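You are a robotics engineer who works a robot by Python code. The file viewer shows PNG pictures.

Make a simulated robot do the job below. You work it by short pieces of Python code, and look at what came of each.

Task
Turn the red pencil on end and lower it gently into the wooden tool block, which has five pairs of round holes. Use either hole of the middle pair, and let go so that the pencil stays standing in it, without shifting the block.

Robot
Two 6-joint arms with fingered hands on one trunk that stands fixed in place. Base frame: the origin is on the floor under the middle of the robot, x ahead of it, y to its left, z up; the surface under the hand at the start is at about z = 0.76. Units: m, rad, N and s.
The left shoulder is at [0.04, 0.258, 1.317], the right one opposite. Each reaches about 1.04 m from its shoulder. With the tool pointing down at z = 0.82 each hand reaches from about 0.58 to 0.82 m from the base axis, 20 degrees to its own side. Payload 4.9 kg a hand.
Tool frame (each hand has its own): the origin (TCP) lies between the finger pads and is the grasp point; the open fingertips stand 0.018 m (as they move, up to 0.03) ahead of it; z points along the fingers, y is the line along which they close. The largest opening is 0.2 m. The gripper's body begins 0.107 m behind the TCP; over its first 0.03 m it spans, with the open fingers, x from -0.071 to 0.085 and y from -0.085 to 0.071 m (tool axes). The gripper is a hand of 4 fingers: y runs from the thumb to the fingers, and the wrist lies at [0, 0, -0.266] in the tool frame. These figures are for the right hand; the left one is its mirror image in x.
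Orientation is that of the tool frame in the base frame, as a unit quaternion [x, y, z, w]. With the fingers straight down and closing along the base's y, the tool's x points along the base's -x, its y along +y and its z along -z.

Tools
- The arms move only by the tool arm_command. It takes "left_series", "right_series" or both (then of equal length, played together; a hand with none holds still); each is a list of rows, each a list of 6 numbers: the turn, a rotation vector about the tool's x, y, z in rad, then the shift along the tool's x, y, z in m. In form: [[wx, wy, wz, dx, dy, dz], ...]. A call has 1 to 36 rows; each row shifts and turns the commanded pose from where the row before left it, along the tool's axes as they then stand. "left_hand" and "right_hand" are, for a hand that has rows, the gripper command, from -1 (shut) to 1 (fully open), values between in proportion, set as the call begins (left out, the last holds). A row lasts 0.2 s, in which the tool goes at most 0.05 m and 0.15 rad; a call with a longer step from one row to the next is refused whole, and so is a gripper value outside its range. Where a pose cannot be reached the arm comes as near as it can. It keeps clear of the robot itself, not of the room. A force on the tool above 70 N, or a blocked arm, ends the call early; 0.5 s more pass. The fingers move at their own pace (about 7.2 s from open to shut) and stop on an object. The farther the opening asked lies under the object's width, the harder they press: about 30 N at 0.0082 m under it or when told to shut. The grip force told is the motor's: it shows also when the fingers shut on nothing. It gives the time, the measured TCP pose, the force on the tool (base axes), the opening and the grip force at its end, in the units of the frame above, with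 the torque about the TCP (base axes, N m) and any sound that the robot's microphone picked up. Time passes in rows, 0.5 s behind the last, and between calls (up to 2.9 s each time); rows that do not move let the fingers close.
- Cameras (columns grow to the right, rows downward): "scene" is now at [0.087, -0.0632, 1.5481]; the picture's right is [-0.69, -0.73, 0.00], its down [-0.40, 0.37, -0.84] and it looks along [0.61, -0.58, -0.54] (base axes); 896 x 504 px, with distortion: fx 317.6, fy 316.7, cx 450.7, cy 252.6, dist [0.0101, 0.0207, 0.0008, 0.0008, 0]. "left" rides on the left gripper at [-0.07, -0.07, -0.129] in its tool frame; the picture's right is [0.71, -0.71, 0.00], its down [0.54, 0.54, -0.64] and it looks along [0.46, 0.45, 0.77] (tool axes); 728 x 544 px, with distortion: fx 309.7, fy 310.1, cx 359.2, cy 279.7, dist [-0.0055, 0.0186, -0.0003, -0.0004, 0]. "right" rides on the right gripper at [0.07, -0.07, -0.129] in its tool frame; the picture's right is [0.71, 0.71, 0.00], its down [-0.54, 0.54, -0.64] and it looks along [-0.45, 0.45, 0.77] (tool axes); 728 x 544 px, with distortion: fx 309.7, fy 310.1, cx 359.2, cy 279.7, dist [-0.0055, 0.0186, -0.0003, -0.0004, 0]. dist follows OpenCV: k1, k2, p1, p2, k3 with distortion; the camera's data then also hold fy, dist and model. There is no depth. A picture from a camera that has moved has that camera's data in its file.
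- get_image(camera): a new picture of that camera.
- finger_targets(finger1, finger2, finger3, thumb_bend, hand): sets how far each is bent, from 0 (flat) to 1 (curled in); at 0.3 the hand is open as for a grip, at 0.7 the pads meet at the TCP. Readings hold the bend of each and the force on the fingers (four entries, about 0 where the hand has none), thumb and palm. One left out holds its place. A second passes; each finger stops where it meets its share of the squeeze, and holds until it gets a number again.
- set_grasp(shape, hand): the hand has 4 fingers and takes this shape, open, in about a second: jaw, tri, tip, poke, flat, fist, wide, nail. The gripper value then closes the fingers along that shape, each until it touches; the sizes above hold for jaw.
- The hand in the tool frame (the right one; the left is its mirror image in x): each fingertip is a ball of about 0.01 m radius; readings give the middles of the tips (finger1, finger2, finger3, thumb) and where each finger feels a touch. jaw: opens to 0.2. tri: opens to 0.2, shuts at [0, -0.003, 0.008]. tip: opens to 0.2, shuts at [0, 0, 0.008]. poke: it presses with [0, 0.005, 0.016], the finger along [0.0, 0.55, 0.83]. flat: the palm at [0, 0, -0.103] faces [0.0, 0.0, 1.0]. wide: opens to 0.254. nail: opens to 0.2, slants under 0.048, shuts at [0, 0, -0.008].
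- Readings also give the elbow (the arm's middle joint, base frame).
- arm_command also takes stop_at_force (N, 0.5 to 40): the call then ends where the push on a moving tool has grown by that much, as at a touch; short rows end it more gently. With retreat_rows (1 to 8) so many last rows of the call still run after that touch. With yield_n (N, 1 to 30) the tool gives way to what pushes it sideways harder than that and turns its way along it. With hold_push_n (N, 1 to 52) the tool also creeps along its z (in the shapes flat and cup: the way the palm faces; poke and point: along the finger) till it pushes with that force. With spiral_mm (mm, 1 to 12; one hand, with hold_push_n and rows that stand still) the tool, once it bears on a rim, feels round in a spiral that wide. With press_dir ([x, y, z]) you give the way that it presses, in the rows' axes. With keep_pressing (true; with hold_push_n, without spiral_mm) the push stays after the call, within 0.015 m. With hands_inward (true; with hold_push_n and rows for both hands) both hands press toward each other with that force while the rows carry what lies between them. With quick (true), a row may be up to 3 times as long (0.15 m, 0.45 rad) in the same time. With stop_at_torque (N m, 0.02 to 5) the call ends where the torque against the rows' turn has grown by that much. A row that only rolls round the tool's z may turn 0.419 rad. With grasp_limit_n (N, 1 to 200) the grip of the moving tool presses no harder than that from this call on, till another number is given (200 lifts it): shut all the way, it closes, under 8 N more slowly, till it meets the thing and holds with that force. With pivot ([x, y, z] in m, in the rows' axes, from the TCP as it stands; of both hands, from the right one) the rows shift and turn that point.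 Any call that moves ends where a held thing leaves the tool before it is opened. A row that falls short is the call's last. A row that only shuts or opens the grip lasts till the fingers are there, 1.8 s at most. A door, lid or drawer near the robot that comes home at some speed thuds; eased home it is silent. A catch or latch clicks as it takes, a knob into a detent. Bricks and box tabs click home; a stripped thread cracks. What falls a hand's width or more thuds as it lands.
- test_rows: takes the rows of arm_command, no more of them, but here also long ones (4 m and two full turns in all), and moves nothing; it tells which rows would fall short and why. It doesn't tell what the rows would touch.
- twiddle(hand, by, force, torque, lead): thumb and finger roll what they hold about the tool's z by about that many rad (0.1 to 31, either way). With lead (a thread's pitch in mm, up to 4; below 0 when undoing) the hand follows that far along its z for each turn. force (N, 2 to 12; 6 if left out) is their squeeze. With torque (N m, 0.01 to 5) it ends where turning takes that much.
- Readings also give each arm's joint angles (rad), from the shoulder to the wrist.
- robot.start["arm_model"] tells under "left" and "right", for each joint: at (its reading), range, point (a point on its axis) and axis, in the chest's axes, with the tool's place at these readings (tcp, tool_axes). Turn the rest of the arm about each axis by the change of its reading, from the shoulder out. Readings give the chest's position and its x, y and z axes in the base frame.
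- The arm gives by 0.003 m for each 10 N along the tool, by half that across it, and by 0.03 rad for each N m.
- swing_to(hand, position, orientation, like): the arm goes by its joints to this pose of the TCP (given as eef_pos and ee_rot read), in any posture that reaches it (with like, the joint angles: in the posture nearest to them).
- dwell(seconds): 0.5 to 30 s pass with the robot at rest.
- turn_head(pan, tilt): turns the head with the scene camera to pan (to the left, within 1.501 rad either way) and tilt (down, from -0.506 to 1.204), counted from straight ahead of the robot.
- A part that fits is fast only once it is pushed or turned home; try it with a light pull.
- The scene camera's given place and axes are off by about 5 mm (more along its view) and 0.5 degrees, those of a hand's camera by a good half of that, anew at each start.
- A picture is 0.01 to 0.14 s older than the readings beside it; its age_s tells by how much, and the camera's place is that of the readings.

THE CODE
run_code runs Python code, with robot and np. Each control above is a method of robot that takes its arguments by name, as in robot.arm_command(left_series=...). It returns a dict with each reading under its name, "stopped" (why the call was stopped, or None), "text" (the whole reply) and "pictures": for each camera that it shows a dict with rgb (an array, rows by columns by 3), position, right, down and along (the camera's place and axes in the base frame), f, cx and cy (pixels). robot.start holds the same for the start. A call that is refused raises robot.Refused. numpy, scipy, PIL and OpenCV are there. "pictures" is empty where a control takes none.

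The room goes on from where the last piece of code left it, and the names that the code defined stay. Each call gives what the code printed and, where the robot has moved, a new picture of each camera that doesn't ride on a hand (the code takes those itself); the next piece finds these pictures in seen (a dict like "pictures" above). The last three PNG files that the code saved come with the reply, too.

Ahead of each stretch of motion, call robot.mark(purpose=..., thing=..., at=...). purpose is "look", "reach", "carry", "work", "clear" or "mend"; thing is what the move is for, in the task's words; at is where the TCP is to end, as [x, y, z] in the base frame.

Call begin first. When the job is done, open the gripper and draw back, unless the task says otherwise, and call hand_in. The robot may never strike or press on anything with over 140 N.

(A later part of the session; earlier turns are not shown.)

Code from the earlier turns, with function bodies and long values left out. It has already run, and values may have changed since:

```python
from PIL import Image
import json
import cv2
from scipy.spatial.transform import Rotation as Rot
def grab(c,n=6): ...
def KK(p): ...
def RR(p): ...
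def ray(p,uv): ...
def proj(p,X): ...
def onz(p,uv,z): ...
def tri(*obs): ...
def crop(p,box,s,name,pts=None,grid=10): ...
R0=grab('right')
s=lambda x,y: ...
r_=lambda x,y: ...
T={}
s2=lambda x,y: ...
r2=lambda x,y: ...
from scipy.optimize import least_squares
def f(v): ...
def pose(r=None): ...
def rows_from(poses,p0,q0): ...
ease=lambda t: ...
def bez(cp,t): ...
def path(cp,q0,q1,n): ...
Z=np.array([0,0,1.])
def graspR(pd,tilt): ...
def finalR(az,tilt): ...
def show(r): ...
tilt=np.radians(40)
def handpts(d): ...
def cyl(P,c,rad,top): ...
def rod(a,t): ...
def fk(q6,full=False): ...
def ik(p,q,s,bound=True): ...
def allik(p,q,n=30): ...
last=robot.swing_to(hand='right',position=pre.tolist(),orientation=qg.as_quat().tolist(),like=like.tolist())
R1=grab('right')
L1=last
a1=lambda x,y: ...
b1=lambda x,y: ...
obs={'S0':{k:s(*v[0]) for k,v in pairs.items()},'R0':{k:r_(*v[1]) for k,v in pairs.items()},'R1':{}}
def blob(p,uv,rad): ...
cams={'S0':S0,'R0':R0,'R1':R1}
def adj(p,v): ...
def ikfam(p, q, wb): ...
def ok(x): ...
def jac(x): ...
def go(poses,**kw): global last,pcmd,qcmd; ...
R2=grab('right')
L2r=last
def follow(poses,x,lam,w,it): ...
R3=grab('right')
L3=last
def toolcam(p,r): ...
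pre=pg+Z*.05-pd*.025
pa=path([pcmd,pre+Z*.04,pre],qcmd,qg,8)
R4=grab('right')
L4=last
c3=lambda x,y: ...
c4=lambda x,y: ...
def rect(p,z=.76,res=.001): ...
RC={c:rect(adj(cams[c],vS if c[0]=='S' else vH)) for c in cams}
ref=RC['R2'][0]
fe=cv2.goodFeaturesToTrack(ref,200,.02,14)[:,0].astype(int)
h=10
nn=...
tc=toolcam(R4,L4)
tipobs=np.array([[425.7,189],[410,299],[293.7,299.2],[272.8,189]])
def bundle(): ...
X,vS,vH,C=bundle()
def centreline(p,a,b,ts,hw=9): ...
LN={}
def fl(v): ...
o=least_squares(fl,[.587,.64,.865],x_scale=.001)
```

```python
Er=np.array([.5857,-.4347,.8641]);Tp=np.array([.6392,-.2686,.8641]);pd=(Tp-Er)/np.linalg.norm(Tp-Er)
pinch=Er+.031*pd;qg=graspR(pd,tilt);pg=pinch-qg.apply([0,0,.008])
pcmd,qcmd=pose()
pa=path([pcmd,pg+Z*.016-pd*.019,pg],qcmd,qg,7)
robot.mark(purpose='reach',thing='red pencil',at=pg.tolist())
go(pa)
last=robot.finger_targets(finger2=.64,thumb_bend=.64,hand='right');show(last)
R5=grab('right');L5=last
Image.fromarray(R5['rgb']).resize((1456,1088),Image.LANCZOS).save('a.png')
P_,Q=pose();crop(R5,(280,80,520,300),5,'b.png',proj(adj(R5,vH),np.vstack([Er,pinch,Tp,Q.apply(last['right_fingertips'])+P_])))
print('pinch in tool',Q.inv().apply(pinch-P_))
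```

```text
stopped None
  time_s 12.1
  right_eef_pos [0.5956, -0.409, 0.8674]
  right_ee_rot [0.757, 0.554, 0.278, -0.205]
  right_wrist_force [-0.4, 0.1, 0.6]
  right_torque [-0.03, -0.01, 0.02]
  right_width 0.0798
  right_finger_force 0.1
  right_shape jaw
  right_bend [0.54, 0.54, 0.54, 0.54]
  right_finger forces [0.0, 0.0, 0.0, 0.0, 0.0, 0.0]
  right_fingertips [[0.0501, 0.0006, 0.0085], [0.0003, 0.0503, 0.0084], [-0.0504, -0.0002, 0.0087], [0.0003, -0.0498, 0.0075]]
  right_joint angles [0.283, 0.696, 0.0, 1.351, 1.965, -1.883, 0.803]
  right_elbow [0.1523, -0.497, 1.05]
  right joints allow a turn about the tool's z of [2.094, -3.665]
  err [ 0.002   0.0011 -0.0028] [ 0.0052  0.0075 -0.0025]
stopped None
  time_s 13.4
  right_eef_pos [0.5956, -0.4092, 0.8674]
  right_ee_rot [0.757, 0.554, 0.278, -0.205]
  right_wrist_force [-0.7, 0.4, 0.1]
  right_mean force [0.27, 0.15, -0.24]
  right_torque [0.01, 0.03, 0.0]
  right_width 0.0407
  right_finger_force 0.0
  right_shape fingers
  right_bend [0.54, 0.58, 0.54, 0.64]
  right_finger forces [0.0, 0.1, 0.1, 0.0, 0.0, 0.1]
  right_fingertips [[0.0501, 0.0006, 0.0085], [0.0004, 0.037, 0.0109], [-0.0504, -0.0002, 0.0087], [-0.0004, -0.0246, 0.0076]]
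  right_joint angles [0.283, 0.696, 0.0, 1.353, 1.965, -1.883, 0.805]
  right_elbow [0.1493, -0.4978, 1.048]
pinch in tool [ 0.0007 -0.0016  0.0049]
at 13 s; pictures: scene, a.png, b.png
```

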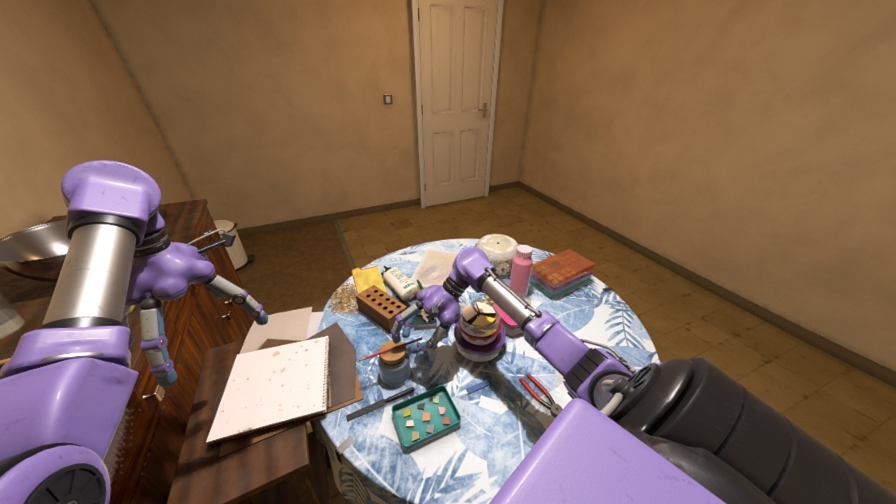

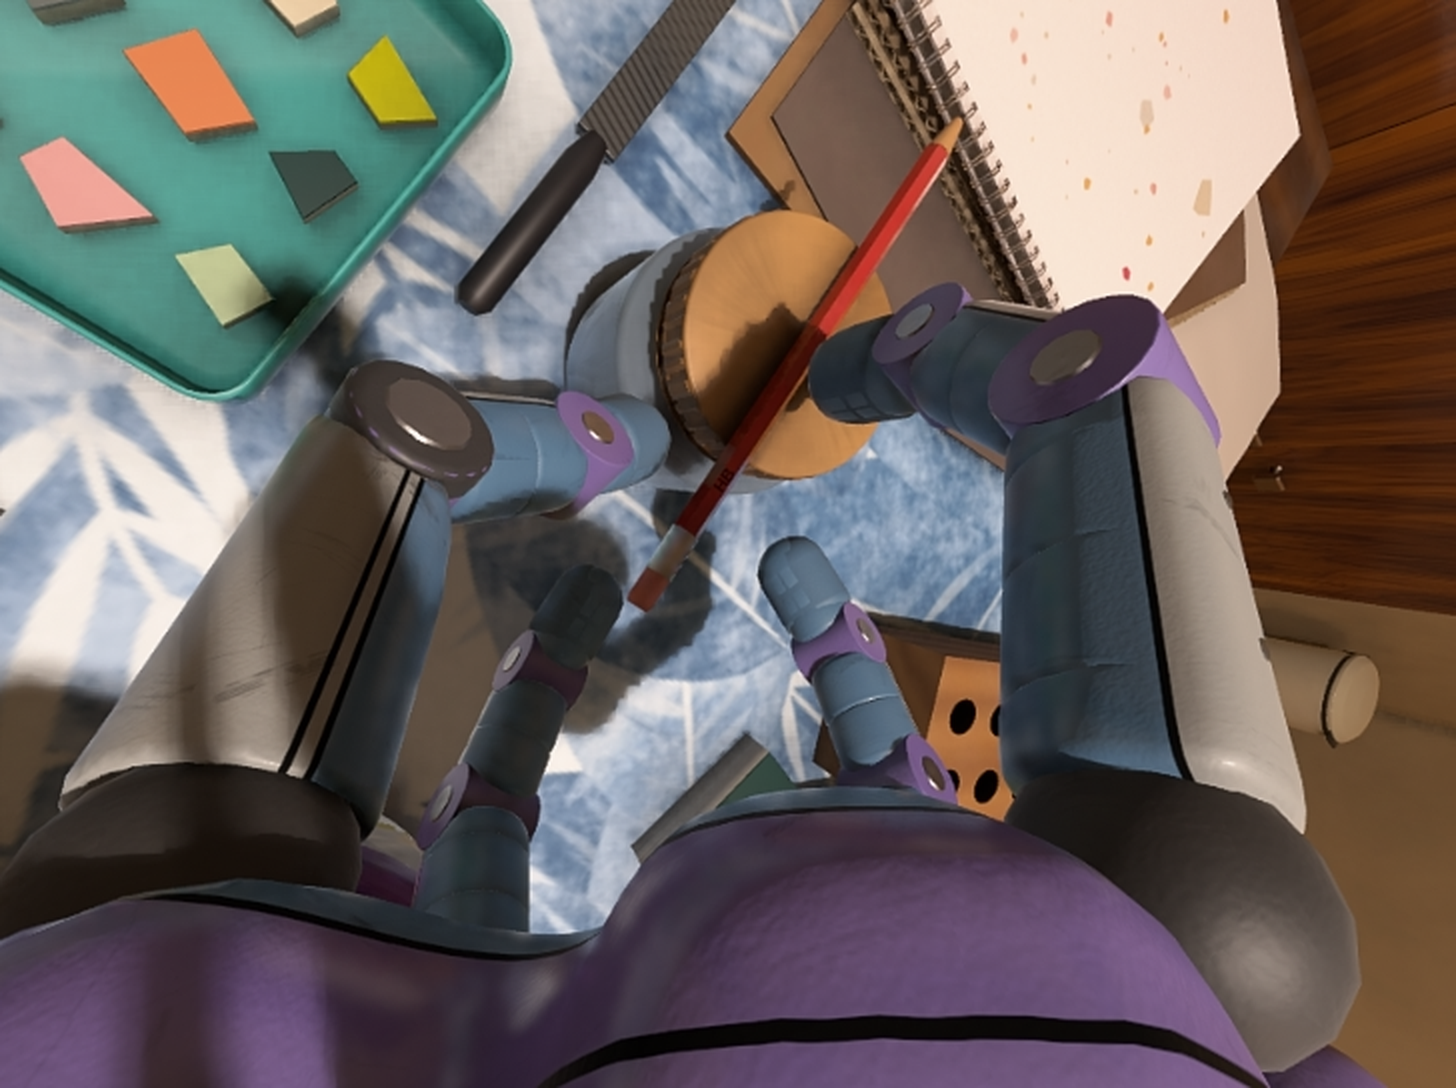

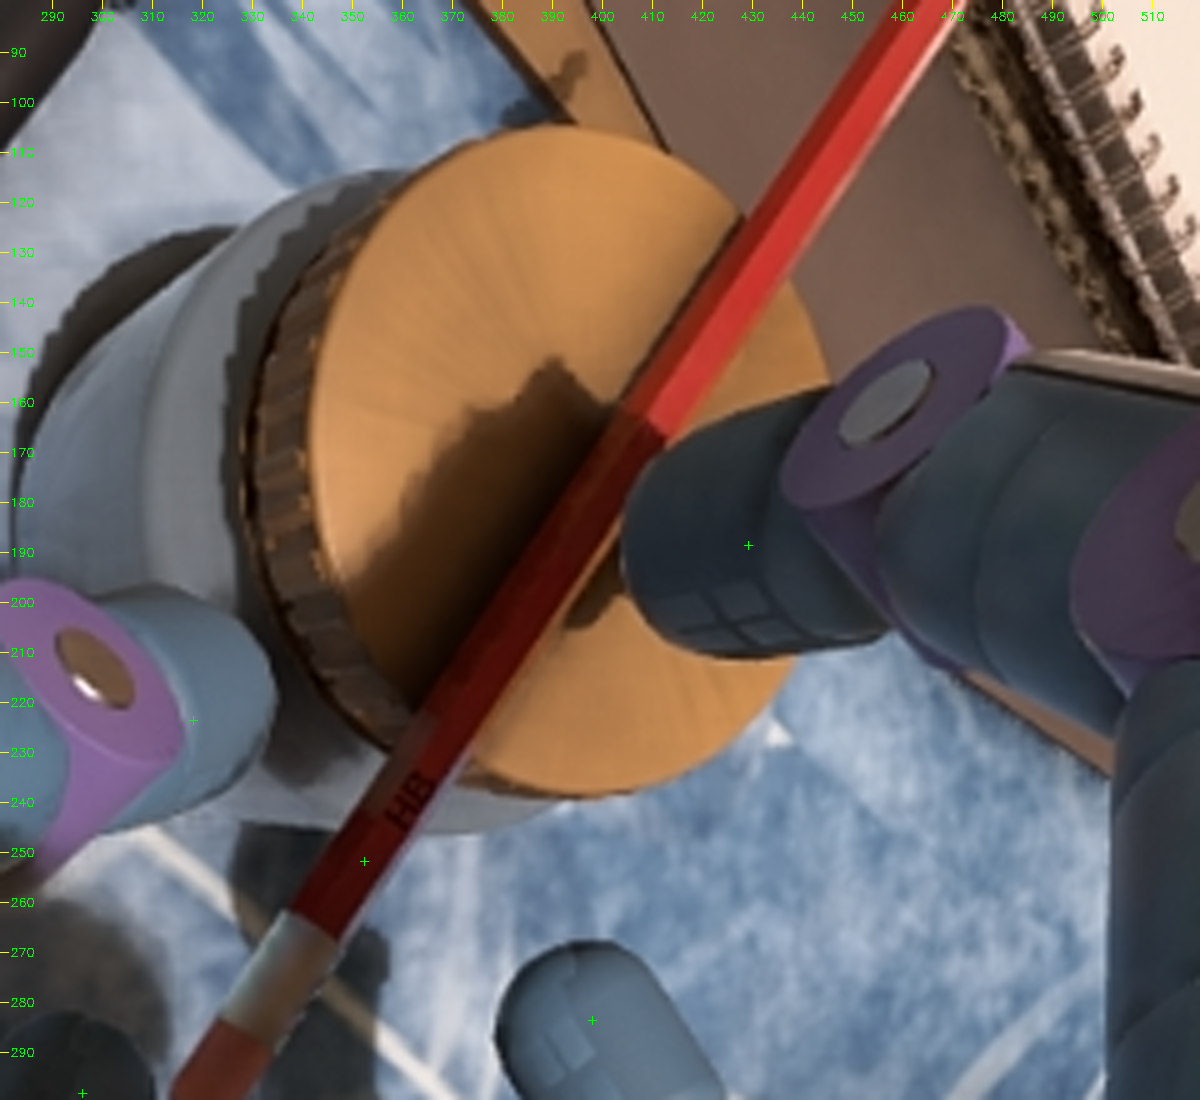

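```python
print(last['text'].split('right_eef_pos')[1])
for nm,p,r in[('0',R0,robot.start),('1',R1,L1),('2',R2,L2r),('3',R3,L3),('4',R4,L4),('5',R5,L5),('now',grab('right',1),L5)]:
    P_,Q=pose(r);print(nm,Q.inv().apply(p['position']-P_),Q.inv().apply(p['along']),Q.inv().apply(p['right']),p['age_s'])
```

```text
: [0.5956, -0.4092, 0.8674]
right_ee_rot: [0.757, 0.554, 0.278, -0.205]
right_wrist_force: [-0.7, 0.4, 0.1]
right_mean force: [0.27, 0.15, -0.24]
right_torque: [0.01, 0.03, 0.0]
right_width: 0.0407
right_finger_force: 0.0
right_shape: fingers
right_bend: [0.54, 0.58, 0.54, 0.64]
right_finger forces: [0.0, 0.1, 0.1, 0.0, 0.0, 0.1]
right_fingertips: [[0.0501, 0.0006, 0.0085], [0.0004, 0.037, 0.0109], [-0.0504, -0.0002, 0.0087], [-0.0004, -0.0246, 0.0076]]
right_joint angles: [0.283, 0.696, 0.0, 1.353, 1.965, -1.883, 0.805]
right_elbow: [0.1493, -0.4978, 1.048]
chest position: [-0.0003, -0.0001, 1.3173]
chest axes: [[1.0, 0.0, 0.0], [0.0, 1.0, 0.0], [0.0, 0.0, 1.0]]
head pan, tilt: [-0.757, 0.576]
0 [ 0.069  -0.0702 -0.1268] [-0.455   0.455   0.7655] [0.7086 0.7056 0.0018] 0.023
1 [ 0.0683 -0.0712 -0.1274] [-0.4551  0.4554  0.7653] [ 0.707   0.7072 -0.0004] 0.023
2 [ 0.0696 -0.0699 -0.1286] [-0.4567  0.4528  0.7657] [0.7056 0.7087 0.0019] 0.039
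3 [ 0.0688 -0.0703 -0.1275] [-0.4526  0.4555  0.7666] [ 0.7076  0.7068 -0.002 ] 0.033
4 [ 0.0706 -0.0697 -0.1287] [-0.4549  0.4544  0.7659] [0.7073 0.7069 0.0007] 0.041
5 [ 0.0694 -0.0713 -0.1298] [-0.455   0.455   0.7655] [ 0.7069  0.7073 -0.0003] 0.02
now [ 0.0694 -0.0713 -0.1298] [-0.455   0.455   0.7655] [ 0.7069  0.7073 -0.0003] 0.02
at 13 s; pictures: none, as the robot has not moved
```

```python
tc=toolcam(R4,L4)
def cmdpos():
    g=np.random.default_rng(1);out=[]
    for i in range(6):
        d=g.uniform(-.002,.002,3);r=robot.test_rows(right_series=[[0,0,0,*d.tolist()]])
        tips=r['right fingertips at the last pose, as now bent (base frame)'];tips=np.array(json.loads(tips) if isinstance(tips,str) else tips)
        out.append((tips-qcmd.apply(np.array(last['right_fingertips'])+d)))
    return np.mean(out,0)
cp=cmdpos();print('cmd per finger',cp,'target',pg)
print('pinch in tool by cmd',qcmd.inv().apply(pinch-cp.mean(0)))
# fit the hand position from the picture: eraser, cone, two holes, barrel line
c5=adj(R5,vH)
ob={k:blob(R5,proj(c5,X[k])[0],12) for k in('B1','A2')}
ob['eraser']=(639/2-.25,606/2-.25);ob['ferr']=(280+312/5-.5,80+922/5-.5);ob['cone']=(941/2-.25,147/2-.25)
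a,b=proj(c5,np.array([Er,Tp]));ln=centreline(R5,a,b,[.17,.19,.21,.76,.8,.82,.84,.86],12);print([round(w,1) for _,w in ln])
def f(v):
    c=adj(c5,v);r=[v[:3]/.001]+[(proj(c,X[k])[0]-np.array(u))/.7 for k,u in ob.items()]
    for u,_ in ln:
        o,d=ray(c,u);n=np.cross(pd,d);r.append([(o-Er)@n/np.linalg.norm(n)/.0005])
    return np.concatenate(r)
o=least_squares(f,np.zeros(6),x_scale=.001);print(o.x,np.round(o.fun,1))
c=adj(c5,o.x);totool=lambda W:RR(tc)@(RR(c).T@(W-c['position']))+tc['position']
print('pinch in tool by picture',totool(pinch),'tip',totool(Tp))
```

```text
cmd per finger [[ 0.5943 -0.4099  0.8693]
 [ 0.5949 -0.41    0.8686]
 [ 0.5948 -0.41    0.8697]
 [ 0.5945 -0.4091  0.8687]] target [ 0.5936 -0.4101  0.8702]
pinch in tool by cmd [ 0.0003 -0.0009  0.0067]
[np.float64(12.0), np.float64(11.8), np.float64(11.3), np.float64(12.0), np.float64(12.5), np.float64(11.9), np.float64(11.5), np.float64(11.3)]
[-0.0001  0.      0.0001  0.0009 -0.0003  0.0007] [-0.1  0.   0.1 -0.   0.2  0.1  0.1 -1.8 -1.3  1.1  0.7 -0.2 -0.1  0.8
  0.6  0.2 -0.2 -0.4 -0.   0.1  0.2]
pinch in tool by picture [ 0.0014 -0.0009  0.0053] tip [ 0.1106 -0.0003  0.0984]
at 13 s; pictures: scene
```

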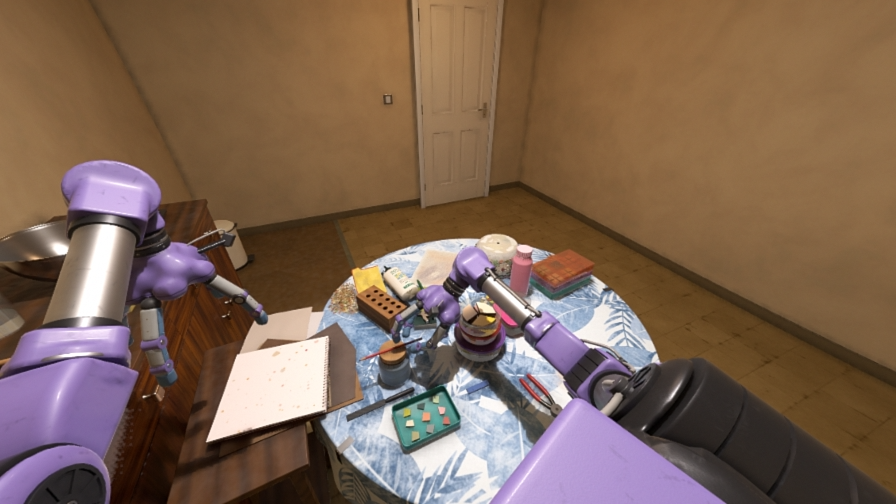

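```python
pcmd=cp.mean(0)
tg=pcmd+Z*.0018+qcmd.apply([0,-.001,0])
robot.mark(purpose='reach',thing='red pencil',at=tg.tolist())
go([(tg,qcmd)])
last=robot.finger_targets(finger2=.655,thumb_bend=.655,hand='right');show(last)
R6=grab('right');L6=last
crop(R6,(260,150,460,340),5,'b.png',proj(tc,np.array(last['right_fingertips'])))
```

```text
stopped None
  time_s 14.0
  right_eef_pos [0.5928, -0.4083, 0.871]
  right_ee_rot [0.758, 0.554, 0.278, -0.205]
  right_wrist_force [0.8, -0.3, 0.0]
  right_torque [-0.01, 0.0, -0.02]
  right_width 0.0405
  right_finger_force 0.1
  right_shape fingers
  right_bend [0.54, 0.63, 0.54, 0.64]
  right_finger forces [0.1, 0.1, 0.1, 0.0, 0.1, 0.0]
  right_fingertips [[0.0501, 0.0006, 0.0085], [0.0001, 0.0256, 0.0097], [-0.0504, -0.0002, 0.0087], [-0.0004, -0.0246, 0.0076]]
  right_joint angles [0.279, 0.7, 0.0, 1.361, 1.969, -1.883, 0.81]
  right_elbow [0.1508, -0.4991, 1.0544]
  right joints allow a turn about the tool's z of [2.094, -3.665]
  err [-0.0009  0.0012  0.0001] [ 0.0048  0.0069 -0.0014]
stopped None
  time_s 14.8
  right_eef_pos [0.5929, -0.4084, 0.871]
  right_ee_rot [0.757, 0.554, 0.278, -0.205]
  right_wrist_force [-1.4, 0.8, -0.2]
  right_mean force [-0.06, 0.3, -0.07]
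  right_torque [0.03, -0.02, -0.01]
  right_width 0.0394
  right_finger_force 0.1
  right_shape fingers
  right_bend [0.54, 0.65, 0.54, 0.65]
  right_finger forces [0.1, 0.1, 0.0, 0.0, 0.0, 0.0]
  right_fingertips [[0.0501, 0.0006, 0.0085], [0.0005, 0.0215, 0.0084], [-0.0504, -0.0002, 0.0087], [-0.0005, -0.0215, 0.0084]]
  right_joint angles [0.279, 0.7, 0.0, 1.361, 1.969, -1.883, 0.81]
  right_elbow [0.1508, -0.4991, 1.0544]
at 15 s; pictures: scene, b.png
```

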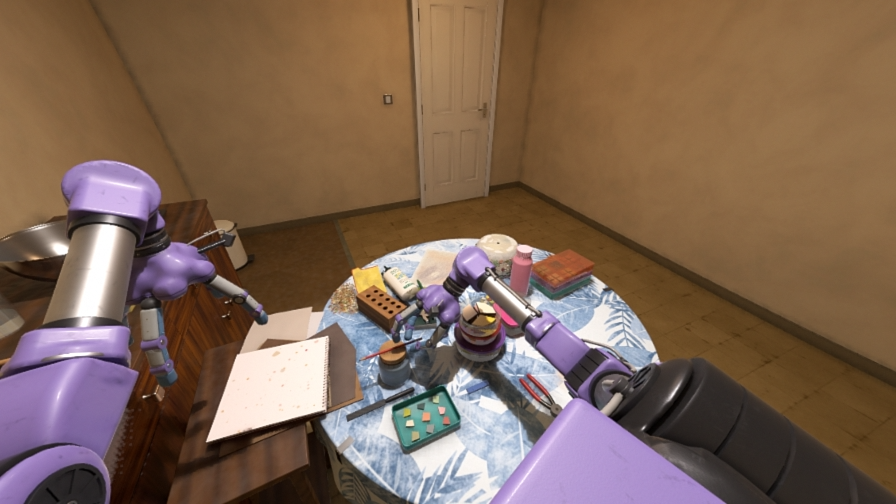

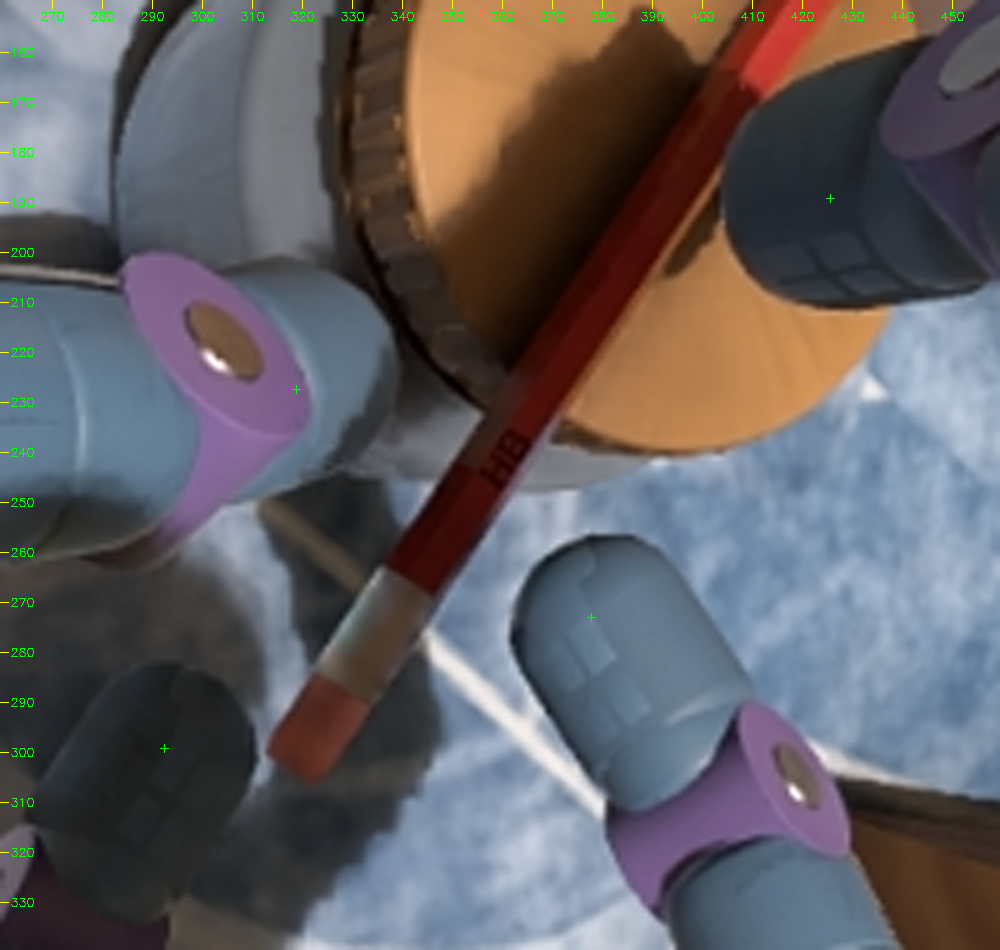

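```python
last=robot.finger_targets(finger2=.71,thumb_bend=.71,hand='right');show(last)
R7=grab('right');L7=last
crop(R7,(260,40,500,340),4,'b.png',proj(tc,np.array(last['right_fingertips'])))
```

```text
stopped None
  time_s 16.1
  right_eef_pos [0.593, -0.4084, 0.871]
  right_ee_rot [0.758, 0.554, 0.278, -0.205]
  right_wrist_force [-0.6, -0.4, -0.1]
  right_mean force [0.23, -0.29, -0.06]
  right_torque [0.0, 0.0, 0.0]
  right_width 0.0353
  right_finger_force 2.7
  right_shape fingers
  right_bend [0.54, 0.66, 0.54, 0.7]
  right_finger forces [0.0, 2.6, 0.0, 0.0, 2.6, 0.1]
  right_fingertips [[0.0501, 0.0006, 0.0085], [-0.0007, 0.0161, 0.0113], [-0.0504, -0.0002, 0.0087], [0.0002, -0.0074, 0.0067]]
  right_touch [None, [0.0, 0.0074, 0.0079], None, [0.0002, -0.0004, 0.008]]
  right_joint angles [0.279, 0.7, 0.0, 1.361, 1.969, -1.883, 0.81]
  right_elbow [0.1508, -0.4991, 1.0544]
at 16 s; pictures: scene, b.png
```

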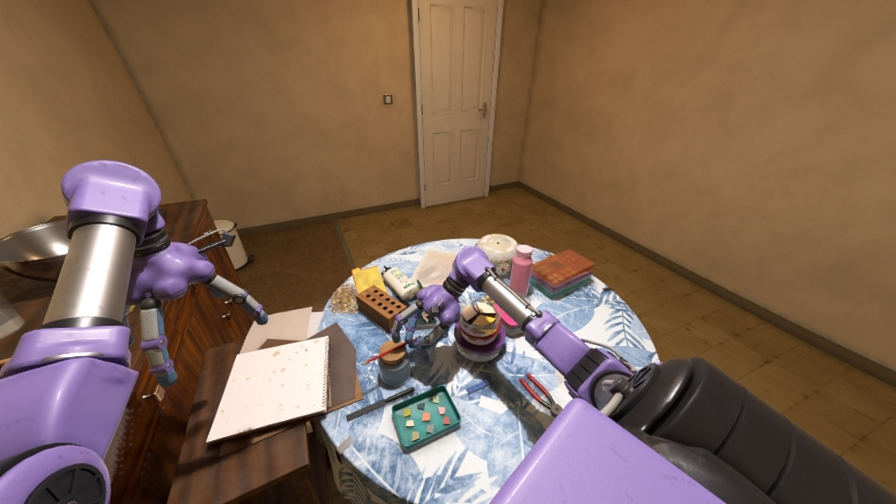

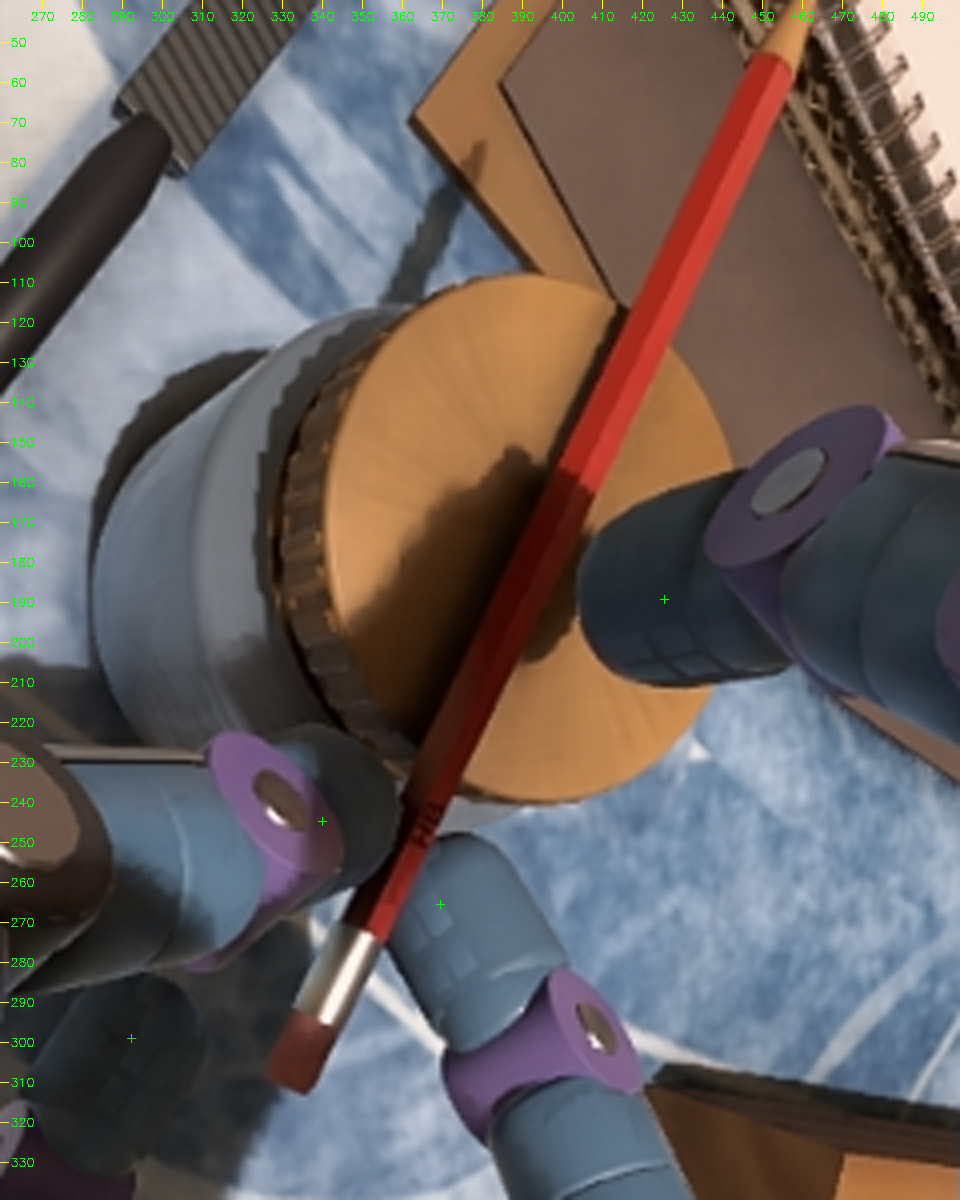

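```python
tg=pcmd+Z*.015
robot.mark(purpose='carry',thing='red pencil',at=tg.tolist())
go([(pcmd,qcmd)]*3+path([pcmd,tg],qcmd,qcmd,3))
R8=grab('right');L8=last;S8=grab('scene')
crop(R8,(260,10,520,340),3,'b.png',proj(tc,np.array(last['right_fingertips'])))
crop(S8,(340,300,460,400),8,'a.png')
```

```text
stopped None
  time_s 17.7
  right_eef_pos [0.5922, -0.4102, 0.8859]
  right_ee_rot [0.758, 0.554, 0.278, -0.204]
  right_wrist_force [0.7, 0.4, -0.1]
  right_torque [-0.02, 0.0, 0.02]
  right_width 0.0353
  right_finger_force 2.6
  right_shape fingers
  right_bend [0.54, 0.67, 0.54, 0.7]
  right_finger forces [0.0, 3.0, 0.0, 0.0, 2.9, 0.0]
  right_fingertips [[0.0501, 0.0006, 0.0085], [-0.0008, 0.0153, 0.0097], [-0.0504, -0.0002, 0.0087], [0.0004, -0.0088, 0.0073]]
  right_touch [None, [0.0017, 0.0068, 0.0078], None, [0.0013, -0.0015, 0.0079]]
  right_joint angles [0.281, 0.723, 0.0, 1.389, 1.995, -1.897, 0.845]
  right_elbow [0.1491, -0.5025, 1.0578]
  right joints allow a turn about the tool's z of [2.094, -3.84]
  err [-0.0015 -0.0007  0.    ] [ 0.0032  0.0058 -0.0019]
at 18 s; pictures: scene, b.png, a.png
```

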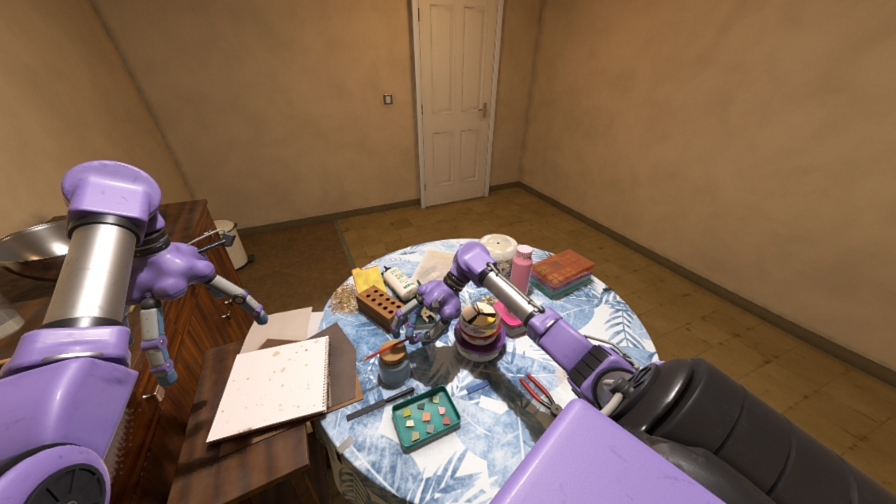

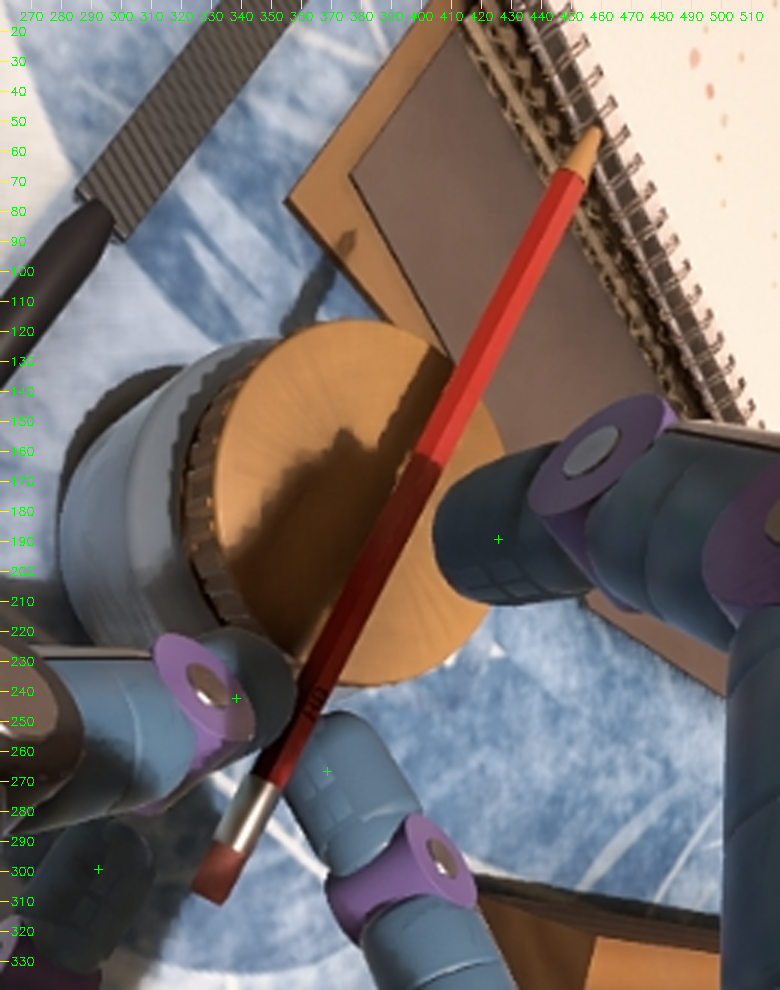

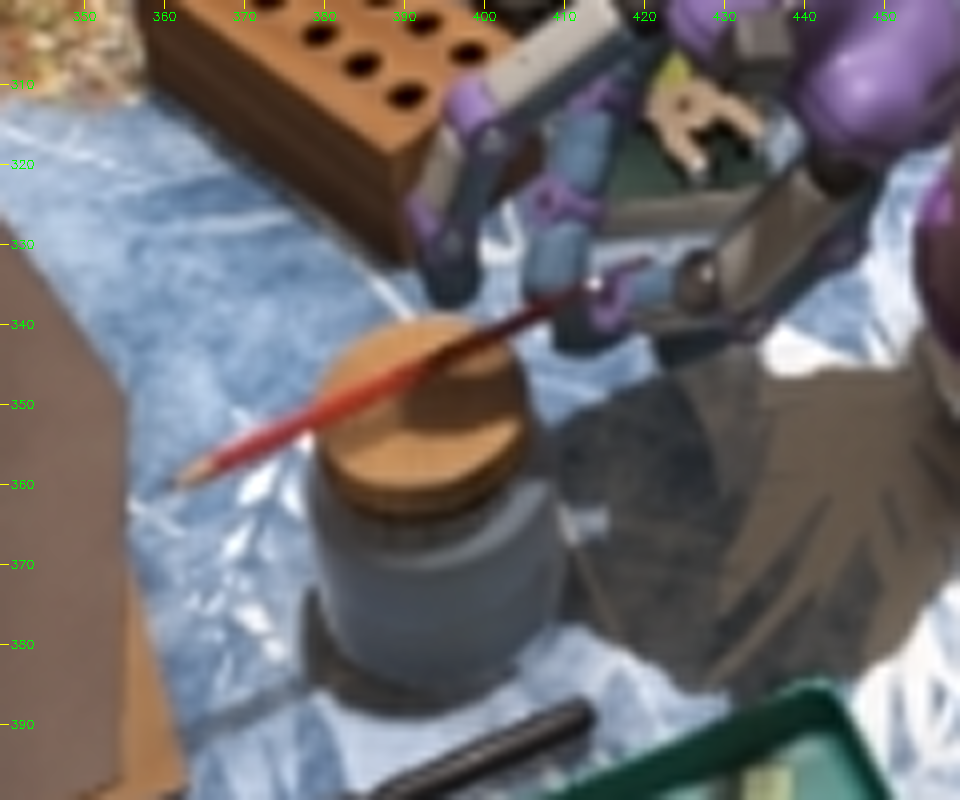

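```python
last=robot.finger_targets(finger2=.80,thumb_bend=.72,hand='right');show(last)
R9=grab('right');L9=last;S9=grab('scene')
crop(R9,(260,10,520,340),3,'b.png',proj(tc,np.array(last['right_fingertips'])))
crop(S9,(340,300,460,400),8,'a.png')
```

```text
stopped None
  time_s 18.8
  right_eef_pos [0.5921, -0.41, 0.8855]
  right_ee_rot [0.758, 0.554, 0.278, -0.206]
  right_wrist_force [-0.4, -0.4, -0.3]
  right_mean force [0.02, 0.13, -0.17]
  right_torque [0.01, 0.02, 0.0]
  right_width 0.0348
  right_finger_force 6.4
  right_shape fingers
  right_bend [0.54, 0.66, 0.54, 0.76]
  right_finger forces [0.1, 6.5, 0.1, 0.0, 6.7, 0.0]
  right_fingertips [[0.0501, 0.0006, 0.0085], [-0.0014, 0.0164, 0.0106], [-0.0504, -0.0002, 0.0087], [0.0002, -0.0053, 0.0063]]
  right_touch [None, [0.0011, 0.0102, 0.0069], None, [0.0024, 0.0017, 0.0059]]
  right_joint angles [0.281, 0.721, 0.0, 1.388, 1.997, -1.897, 0.845]
  right_elbow [0.1491, -0.5025, 1.0578]
at 19 s; pictures: scene, b.png, a.png
```

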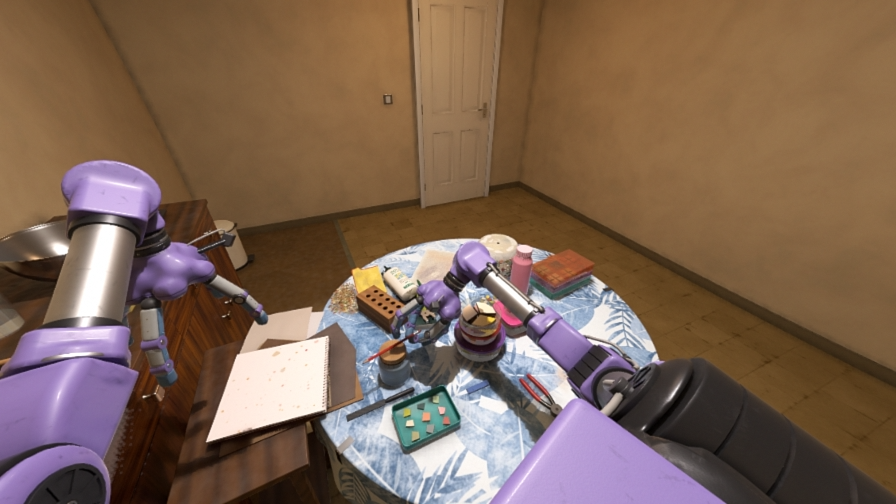

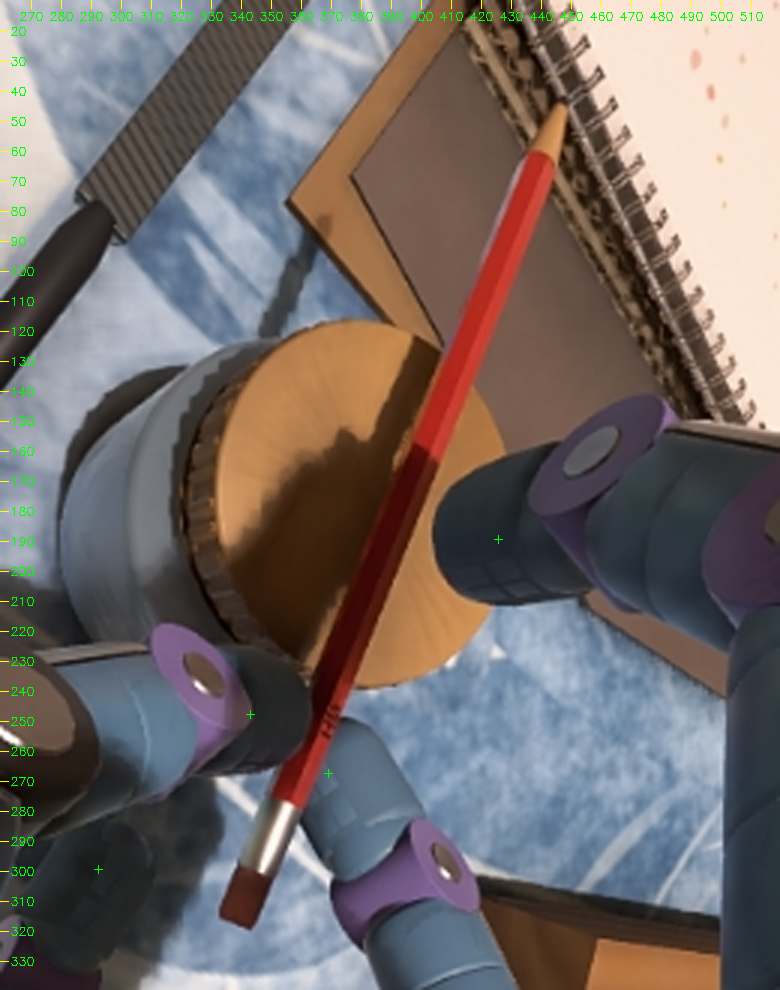

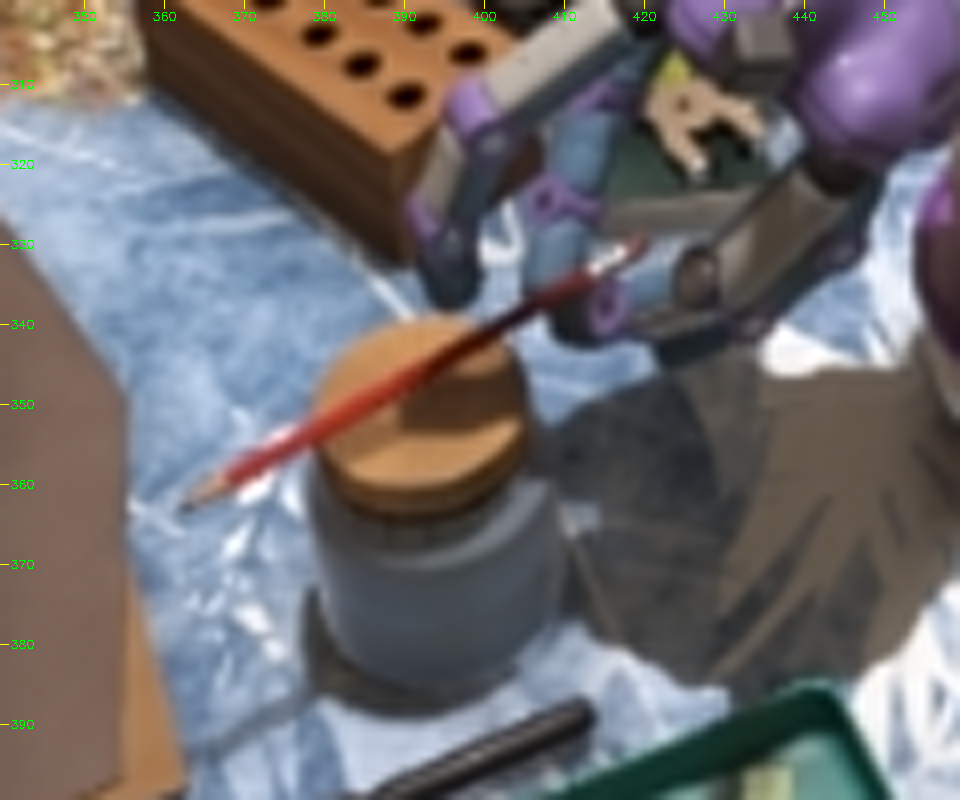

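```python
last=robot.dwell(seconds=1.0);show(last)
R10=grab('right');L10=last;S10=grab('scene')
crop(R10,(260,10,520,340),3,'b.png',proj(tc,np.array(last['right_fingertips'])))
crop(S10,(340,300,460,400),8,'a.png')
```

```text
stopped None
  time_s 19.8
  right_eef_pos [0.5921, -0.41, 0.8854]
  right_ee_rot [0.758, 0.554, 0.278, -0.206]
  right_wrist_force [0.0, -1.3, -0.1]
  right_mean force [0.18, 0.1, 0.01]
  right_torque [0.0, 0.03, 0.0]
  right_width 0.0348
  right_finger_force 6.7
  right_shape fingers
  right_bend [0.54, 0.66, 0.54, 0.76]
  right_finger forces [0.0, 6.4, 0.0, 0.1, 6.8, 0.1]
  right_fingertips [[0.0501, 0.0006, 0.0085], [-0.0014, 0.0164, 0.0106], [-0.0504, -0.0002, 0.0087], [0.0004, -0.0047, 0.0064]]
  right_touch [None, [0.001, 0.0095, 0.0072], None, [0.0019, 0.0028, 0.006]]
  right_joint angles [0.281, 0.721, 0.0, 1.388, 1.997, -1.897, 0.845]
  right_elbow [0.1491, -0.5025, 1.0578]
at 20 s; pictures: scene, b.png, a.png
```

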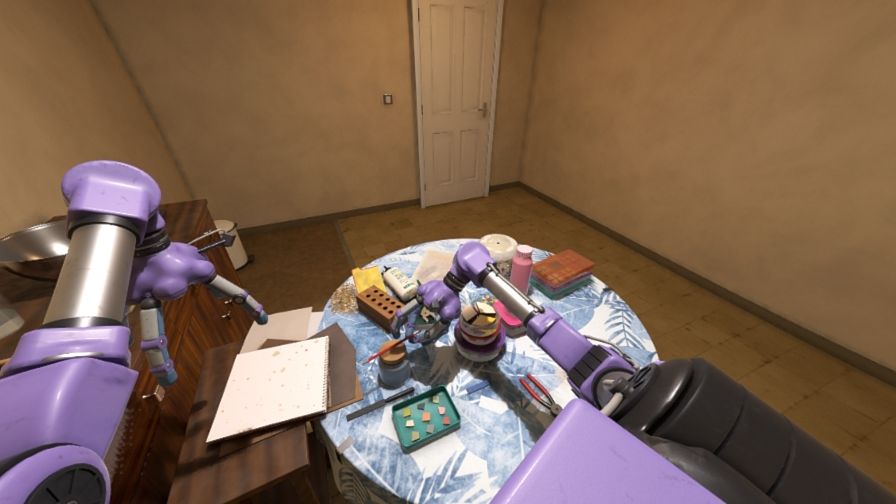

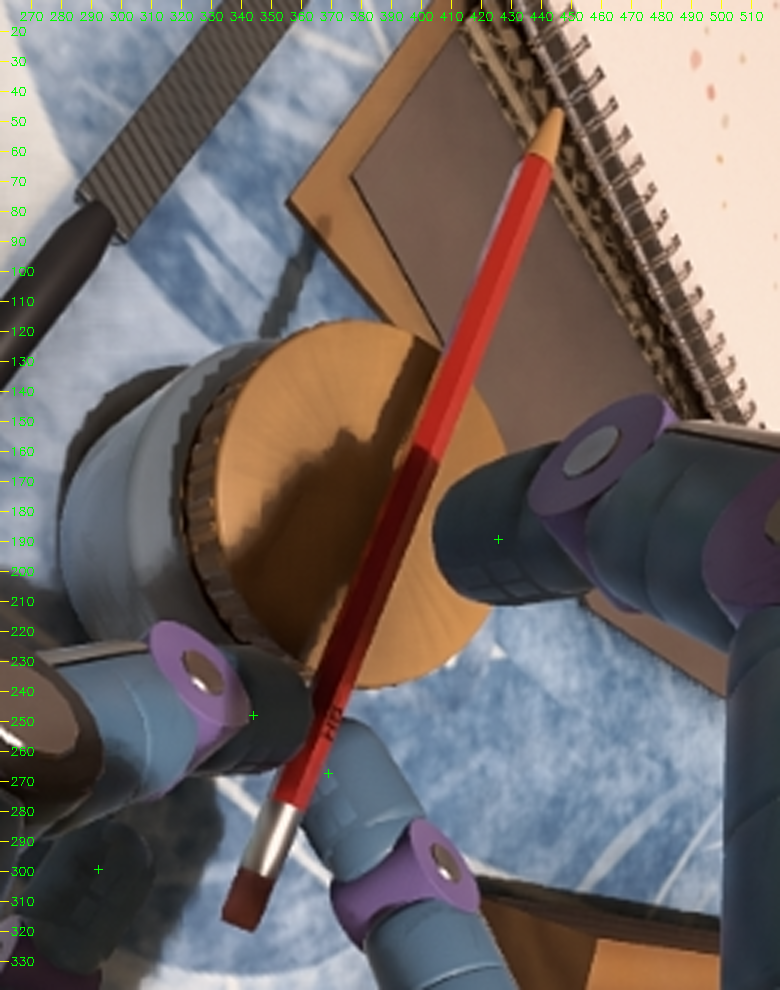

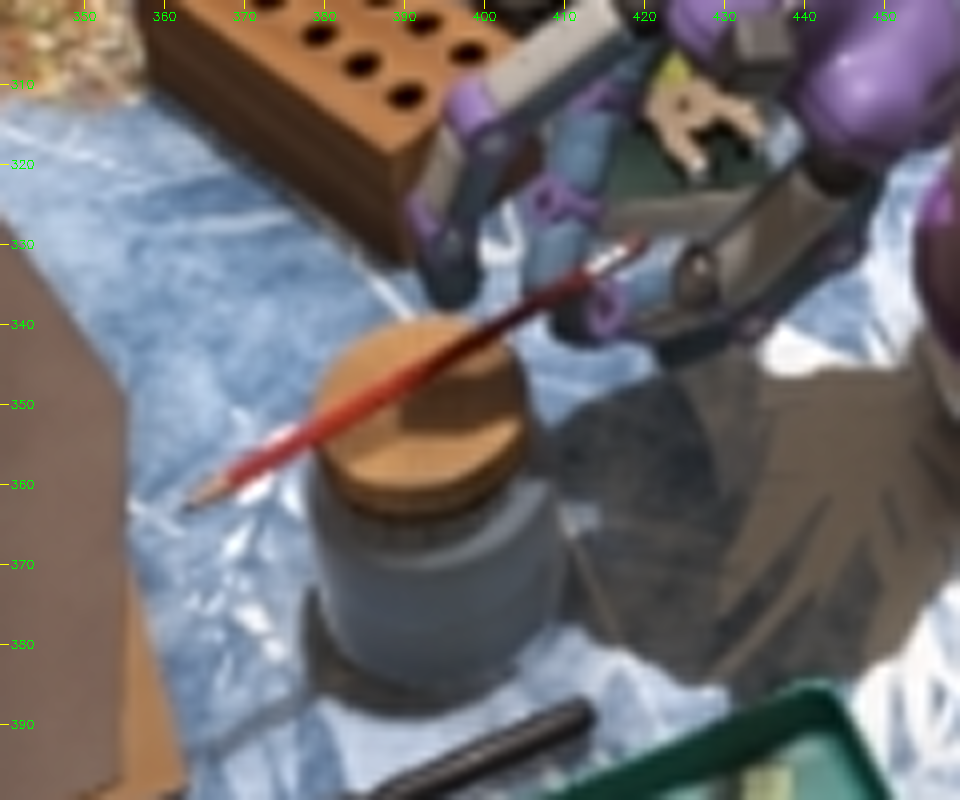

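```python
def camat(P_,Q):
    c=dict(tc);c['position']=Q.apply(tc['position'])+P_
    for k in('right','down','along'):c[k]=Q.apply(tc[k])
    return c
def bestpose(r,p):
    P_,Q=pose(r);Pc=p['position']-Q.apply([.07,-.07,-.129]);return (P_+Pc+pcmd)/3,Q
h=lambda x,y:(260+x/3-.5,10+y/3-.5);sc=lambda x,y:(340+x/8-.5,300+y/8-.5)
P_,Q=bestpose(L10,R10);ch=camat(P_,Q);cs=adj(S10,vS)
W={}
for k,a,b in[('er',(236,922),(643,240)),('ferr',(290,803),(587,271)),('cone',(539,160),(225,482)),('tip',(561,100),(176,512))]:
    W[k],e=tri((ch,h(*a)),(cs,sc(*b)));print(k,W[k],e,Q.inv().apply(W[k]-P_))
def fitpen(Rp,ob,touch,A0,d0):
    a,b=proj(tc,np.array([A0,A0+d0*.1745]));ln=centreline(Rp,a,b,[.33,.4,.62,.7,.76,.8,.84],13)
    def f(v):
        A=v[:3];d=v[3:]/np.linalg.norm(v[3:]);r=[[np.linalg.norm(v[3:])-1]]
        for sdist,u in ob:r.append((proj(tc,A+d*sdist)[0]-u)/1.2)
        for u,_ in ln:
            o,e=ray(tc,u);n=np.cross(d,e);r.append([(o-A)@n/np.linalg.norm(n)/.0004])
        r.append(np.cross(touch-A,d)/.001);return np.concatenate(r)
    o=least_squares(f,np.r_[A0,d0],x_scale=.01);print('res',np.round(o.fun,1));return o.x[:3],o.x[3:]/np.linalg.norm(o.x[3:])
A0=Q.inv().apply(W['er']-P_);d0=Q.inv().apply(W['tip']-W['er']);print(np.linalg.norm(d0));d0/=np.linalg.norm(d0)
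A,dt=fitpen(R10,[(0,h(236,922)),(.0228,h(290,803)),(.158,h(539,160)),(.1745,h(561,100))],np.array([.0015,.006,.0066]),A0,d0)
print(A0,d0,'\n',A,dt,'tip',A+dt*.1745,'world dir',Q.apply(dt))
def upright(az,dt):
    q=finalR(az,tilt);v=q.apply(dt);ax=np.cross(v,-Z);return Rot.from_rotvec(ax/np.linalg.norm(ax)*np.arcsin(np.linalg.norm(ax)))*q
tipt=A+dt*.1745;hole=X['B3']
for az in(-15,0,15):
    qf=upright(np.radians(az),dt);pf=hole+Z*.02-qf.apply(tipt);x,e=ik(pf,qf,[.6,.4,1.3,.8,-1.2,-1.35])
    x2,e=ik(pf-Z*.08,qf,x)
    print(az,pf,qf.apply(Z),x,x2,'hole px',proj(camat(pf,qf),hole),'f1',qf.apply([.05,0,.0085])+pf-Z*.08)
```

```text
er [ 0.5951 -0.4386  0.8875] [0.0004036481467707316, 0.0004036481467706234] [-0.0191  0.0111 -0.0192]
ferr [ 0.5991 -0.4165  0.8855] [4.0006726335423e-05, 4.0006726335479686e-05] [-0.0035  0.0082 -0.0033]
cone [ 0.6152 -0.2829  0.8753] [6.44916540719008e-05, 6.449165407174485e-05] [ 0.0905 -0.0168  0.0904]
tip [ 0.6184 -0.2667  0.8717] [0.0002508544319342488, 0.0002508544319343695] [ 0.1006 -0.0186  0.1038]
0.1741305506840974
res [-0.  -0.8 -0.7 -2.4 -0.9 -0.4  1.8  1.4 -1.1 -1.2  3.6  4.5 -1.5 -1.2
 -1.4 -1.4  0.   0.5  0.1]
[-0.0191  0.0111 -0.0192] [ 0.6872 -0.1703  0.7062] 
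 [-0.0215  0.0119 -0.0166] [ 0.7045 -0.175   0.6878] tip [ 0.1014 -0.0186  0.1034] world dir [ 0.1297  0.9894 -0.0654]
-15 [ 0.8184 -0.4519  0.9943] [ 0.7223 -0.0719 -0.6878] [ 0.5639  0.3841  1.418   0.7227 -1.396  -0.8938] [ 0.5002  0.3526  1.3144  0.6388 -1.1935 -0.99  ] hole px [[459.6082  13.246 ]] f1 [ 0.7925 -0.4372  0.8733]
0 [ 0.8201 -0.453   0.9943] [ 0.7163  0.1175 -0.6878] [ 0.5921  0.4694  1.3304  1.023  -1.3726 -1.2212] [ 0.5346  0.4321  1.2225  0.9671 -1.1888 -1.3597] hole px [[459.6082  13.246 ]] f1 [ 0.7913 -0.4455  0.8733]
15 [ 0.822  -0.4535  0.9943] [ 0.6615  0.2989 -0.6878] [ 0.6771  0.5118  1.1624  1.2991 -1.4391 -1.556 ] [ 0.631   0.474   1.0423  1.2642 -1.2785 -1.7257] hole px [[459.6082  13.246 ]] f1 [ 0.7922 -0.4538  0.8733]
at 20 s; pictures: none, as the robot has not moved
```

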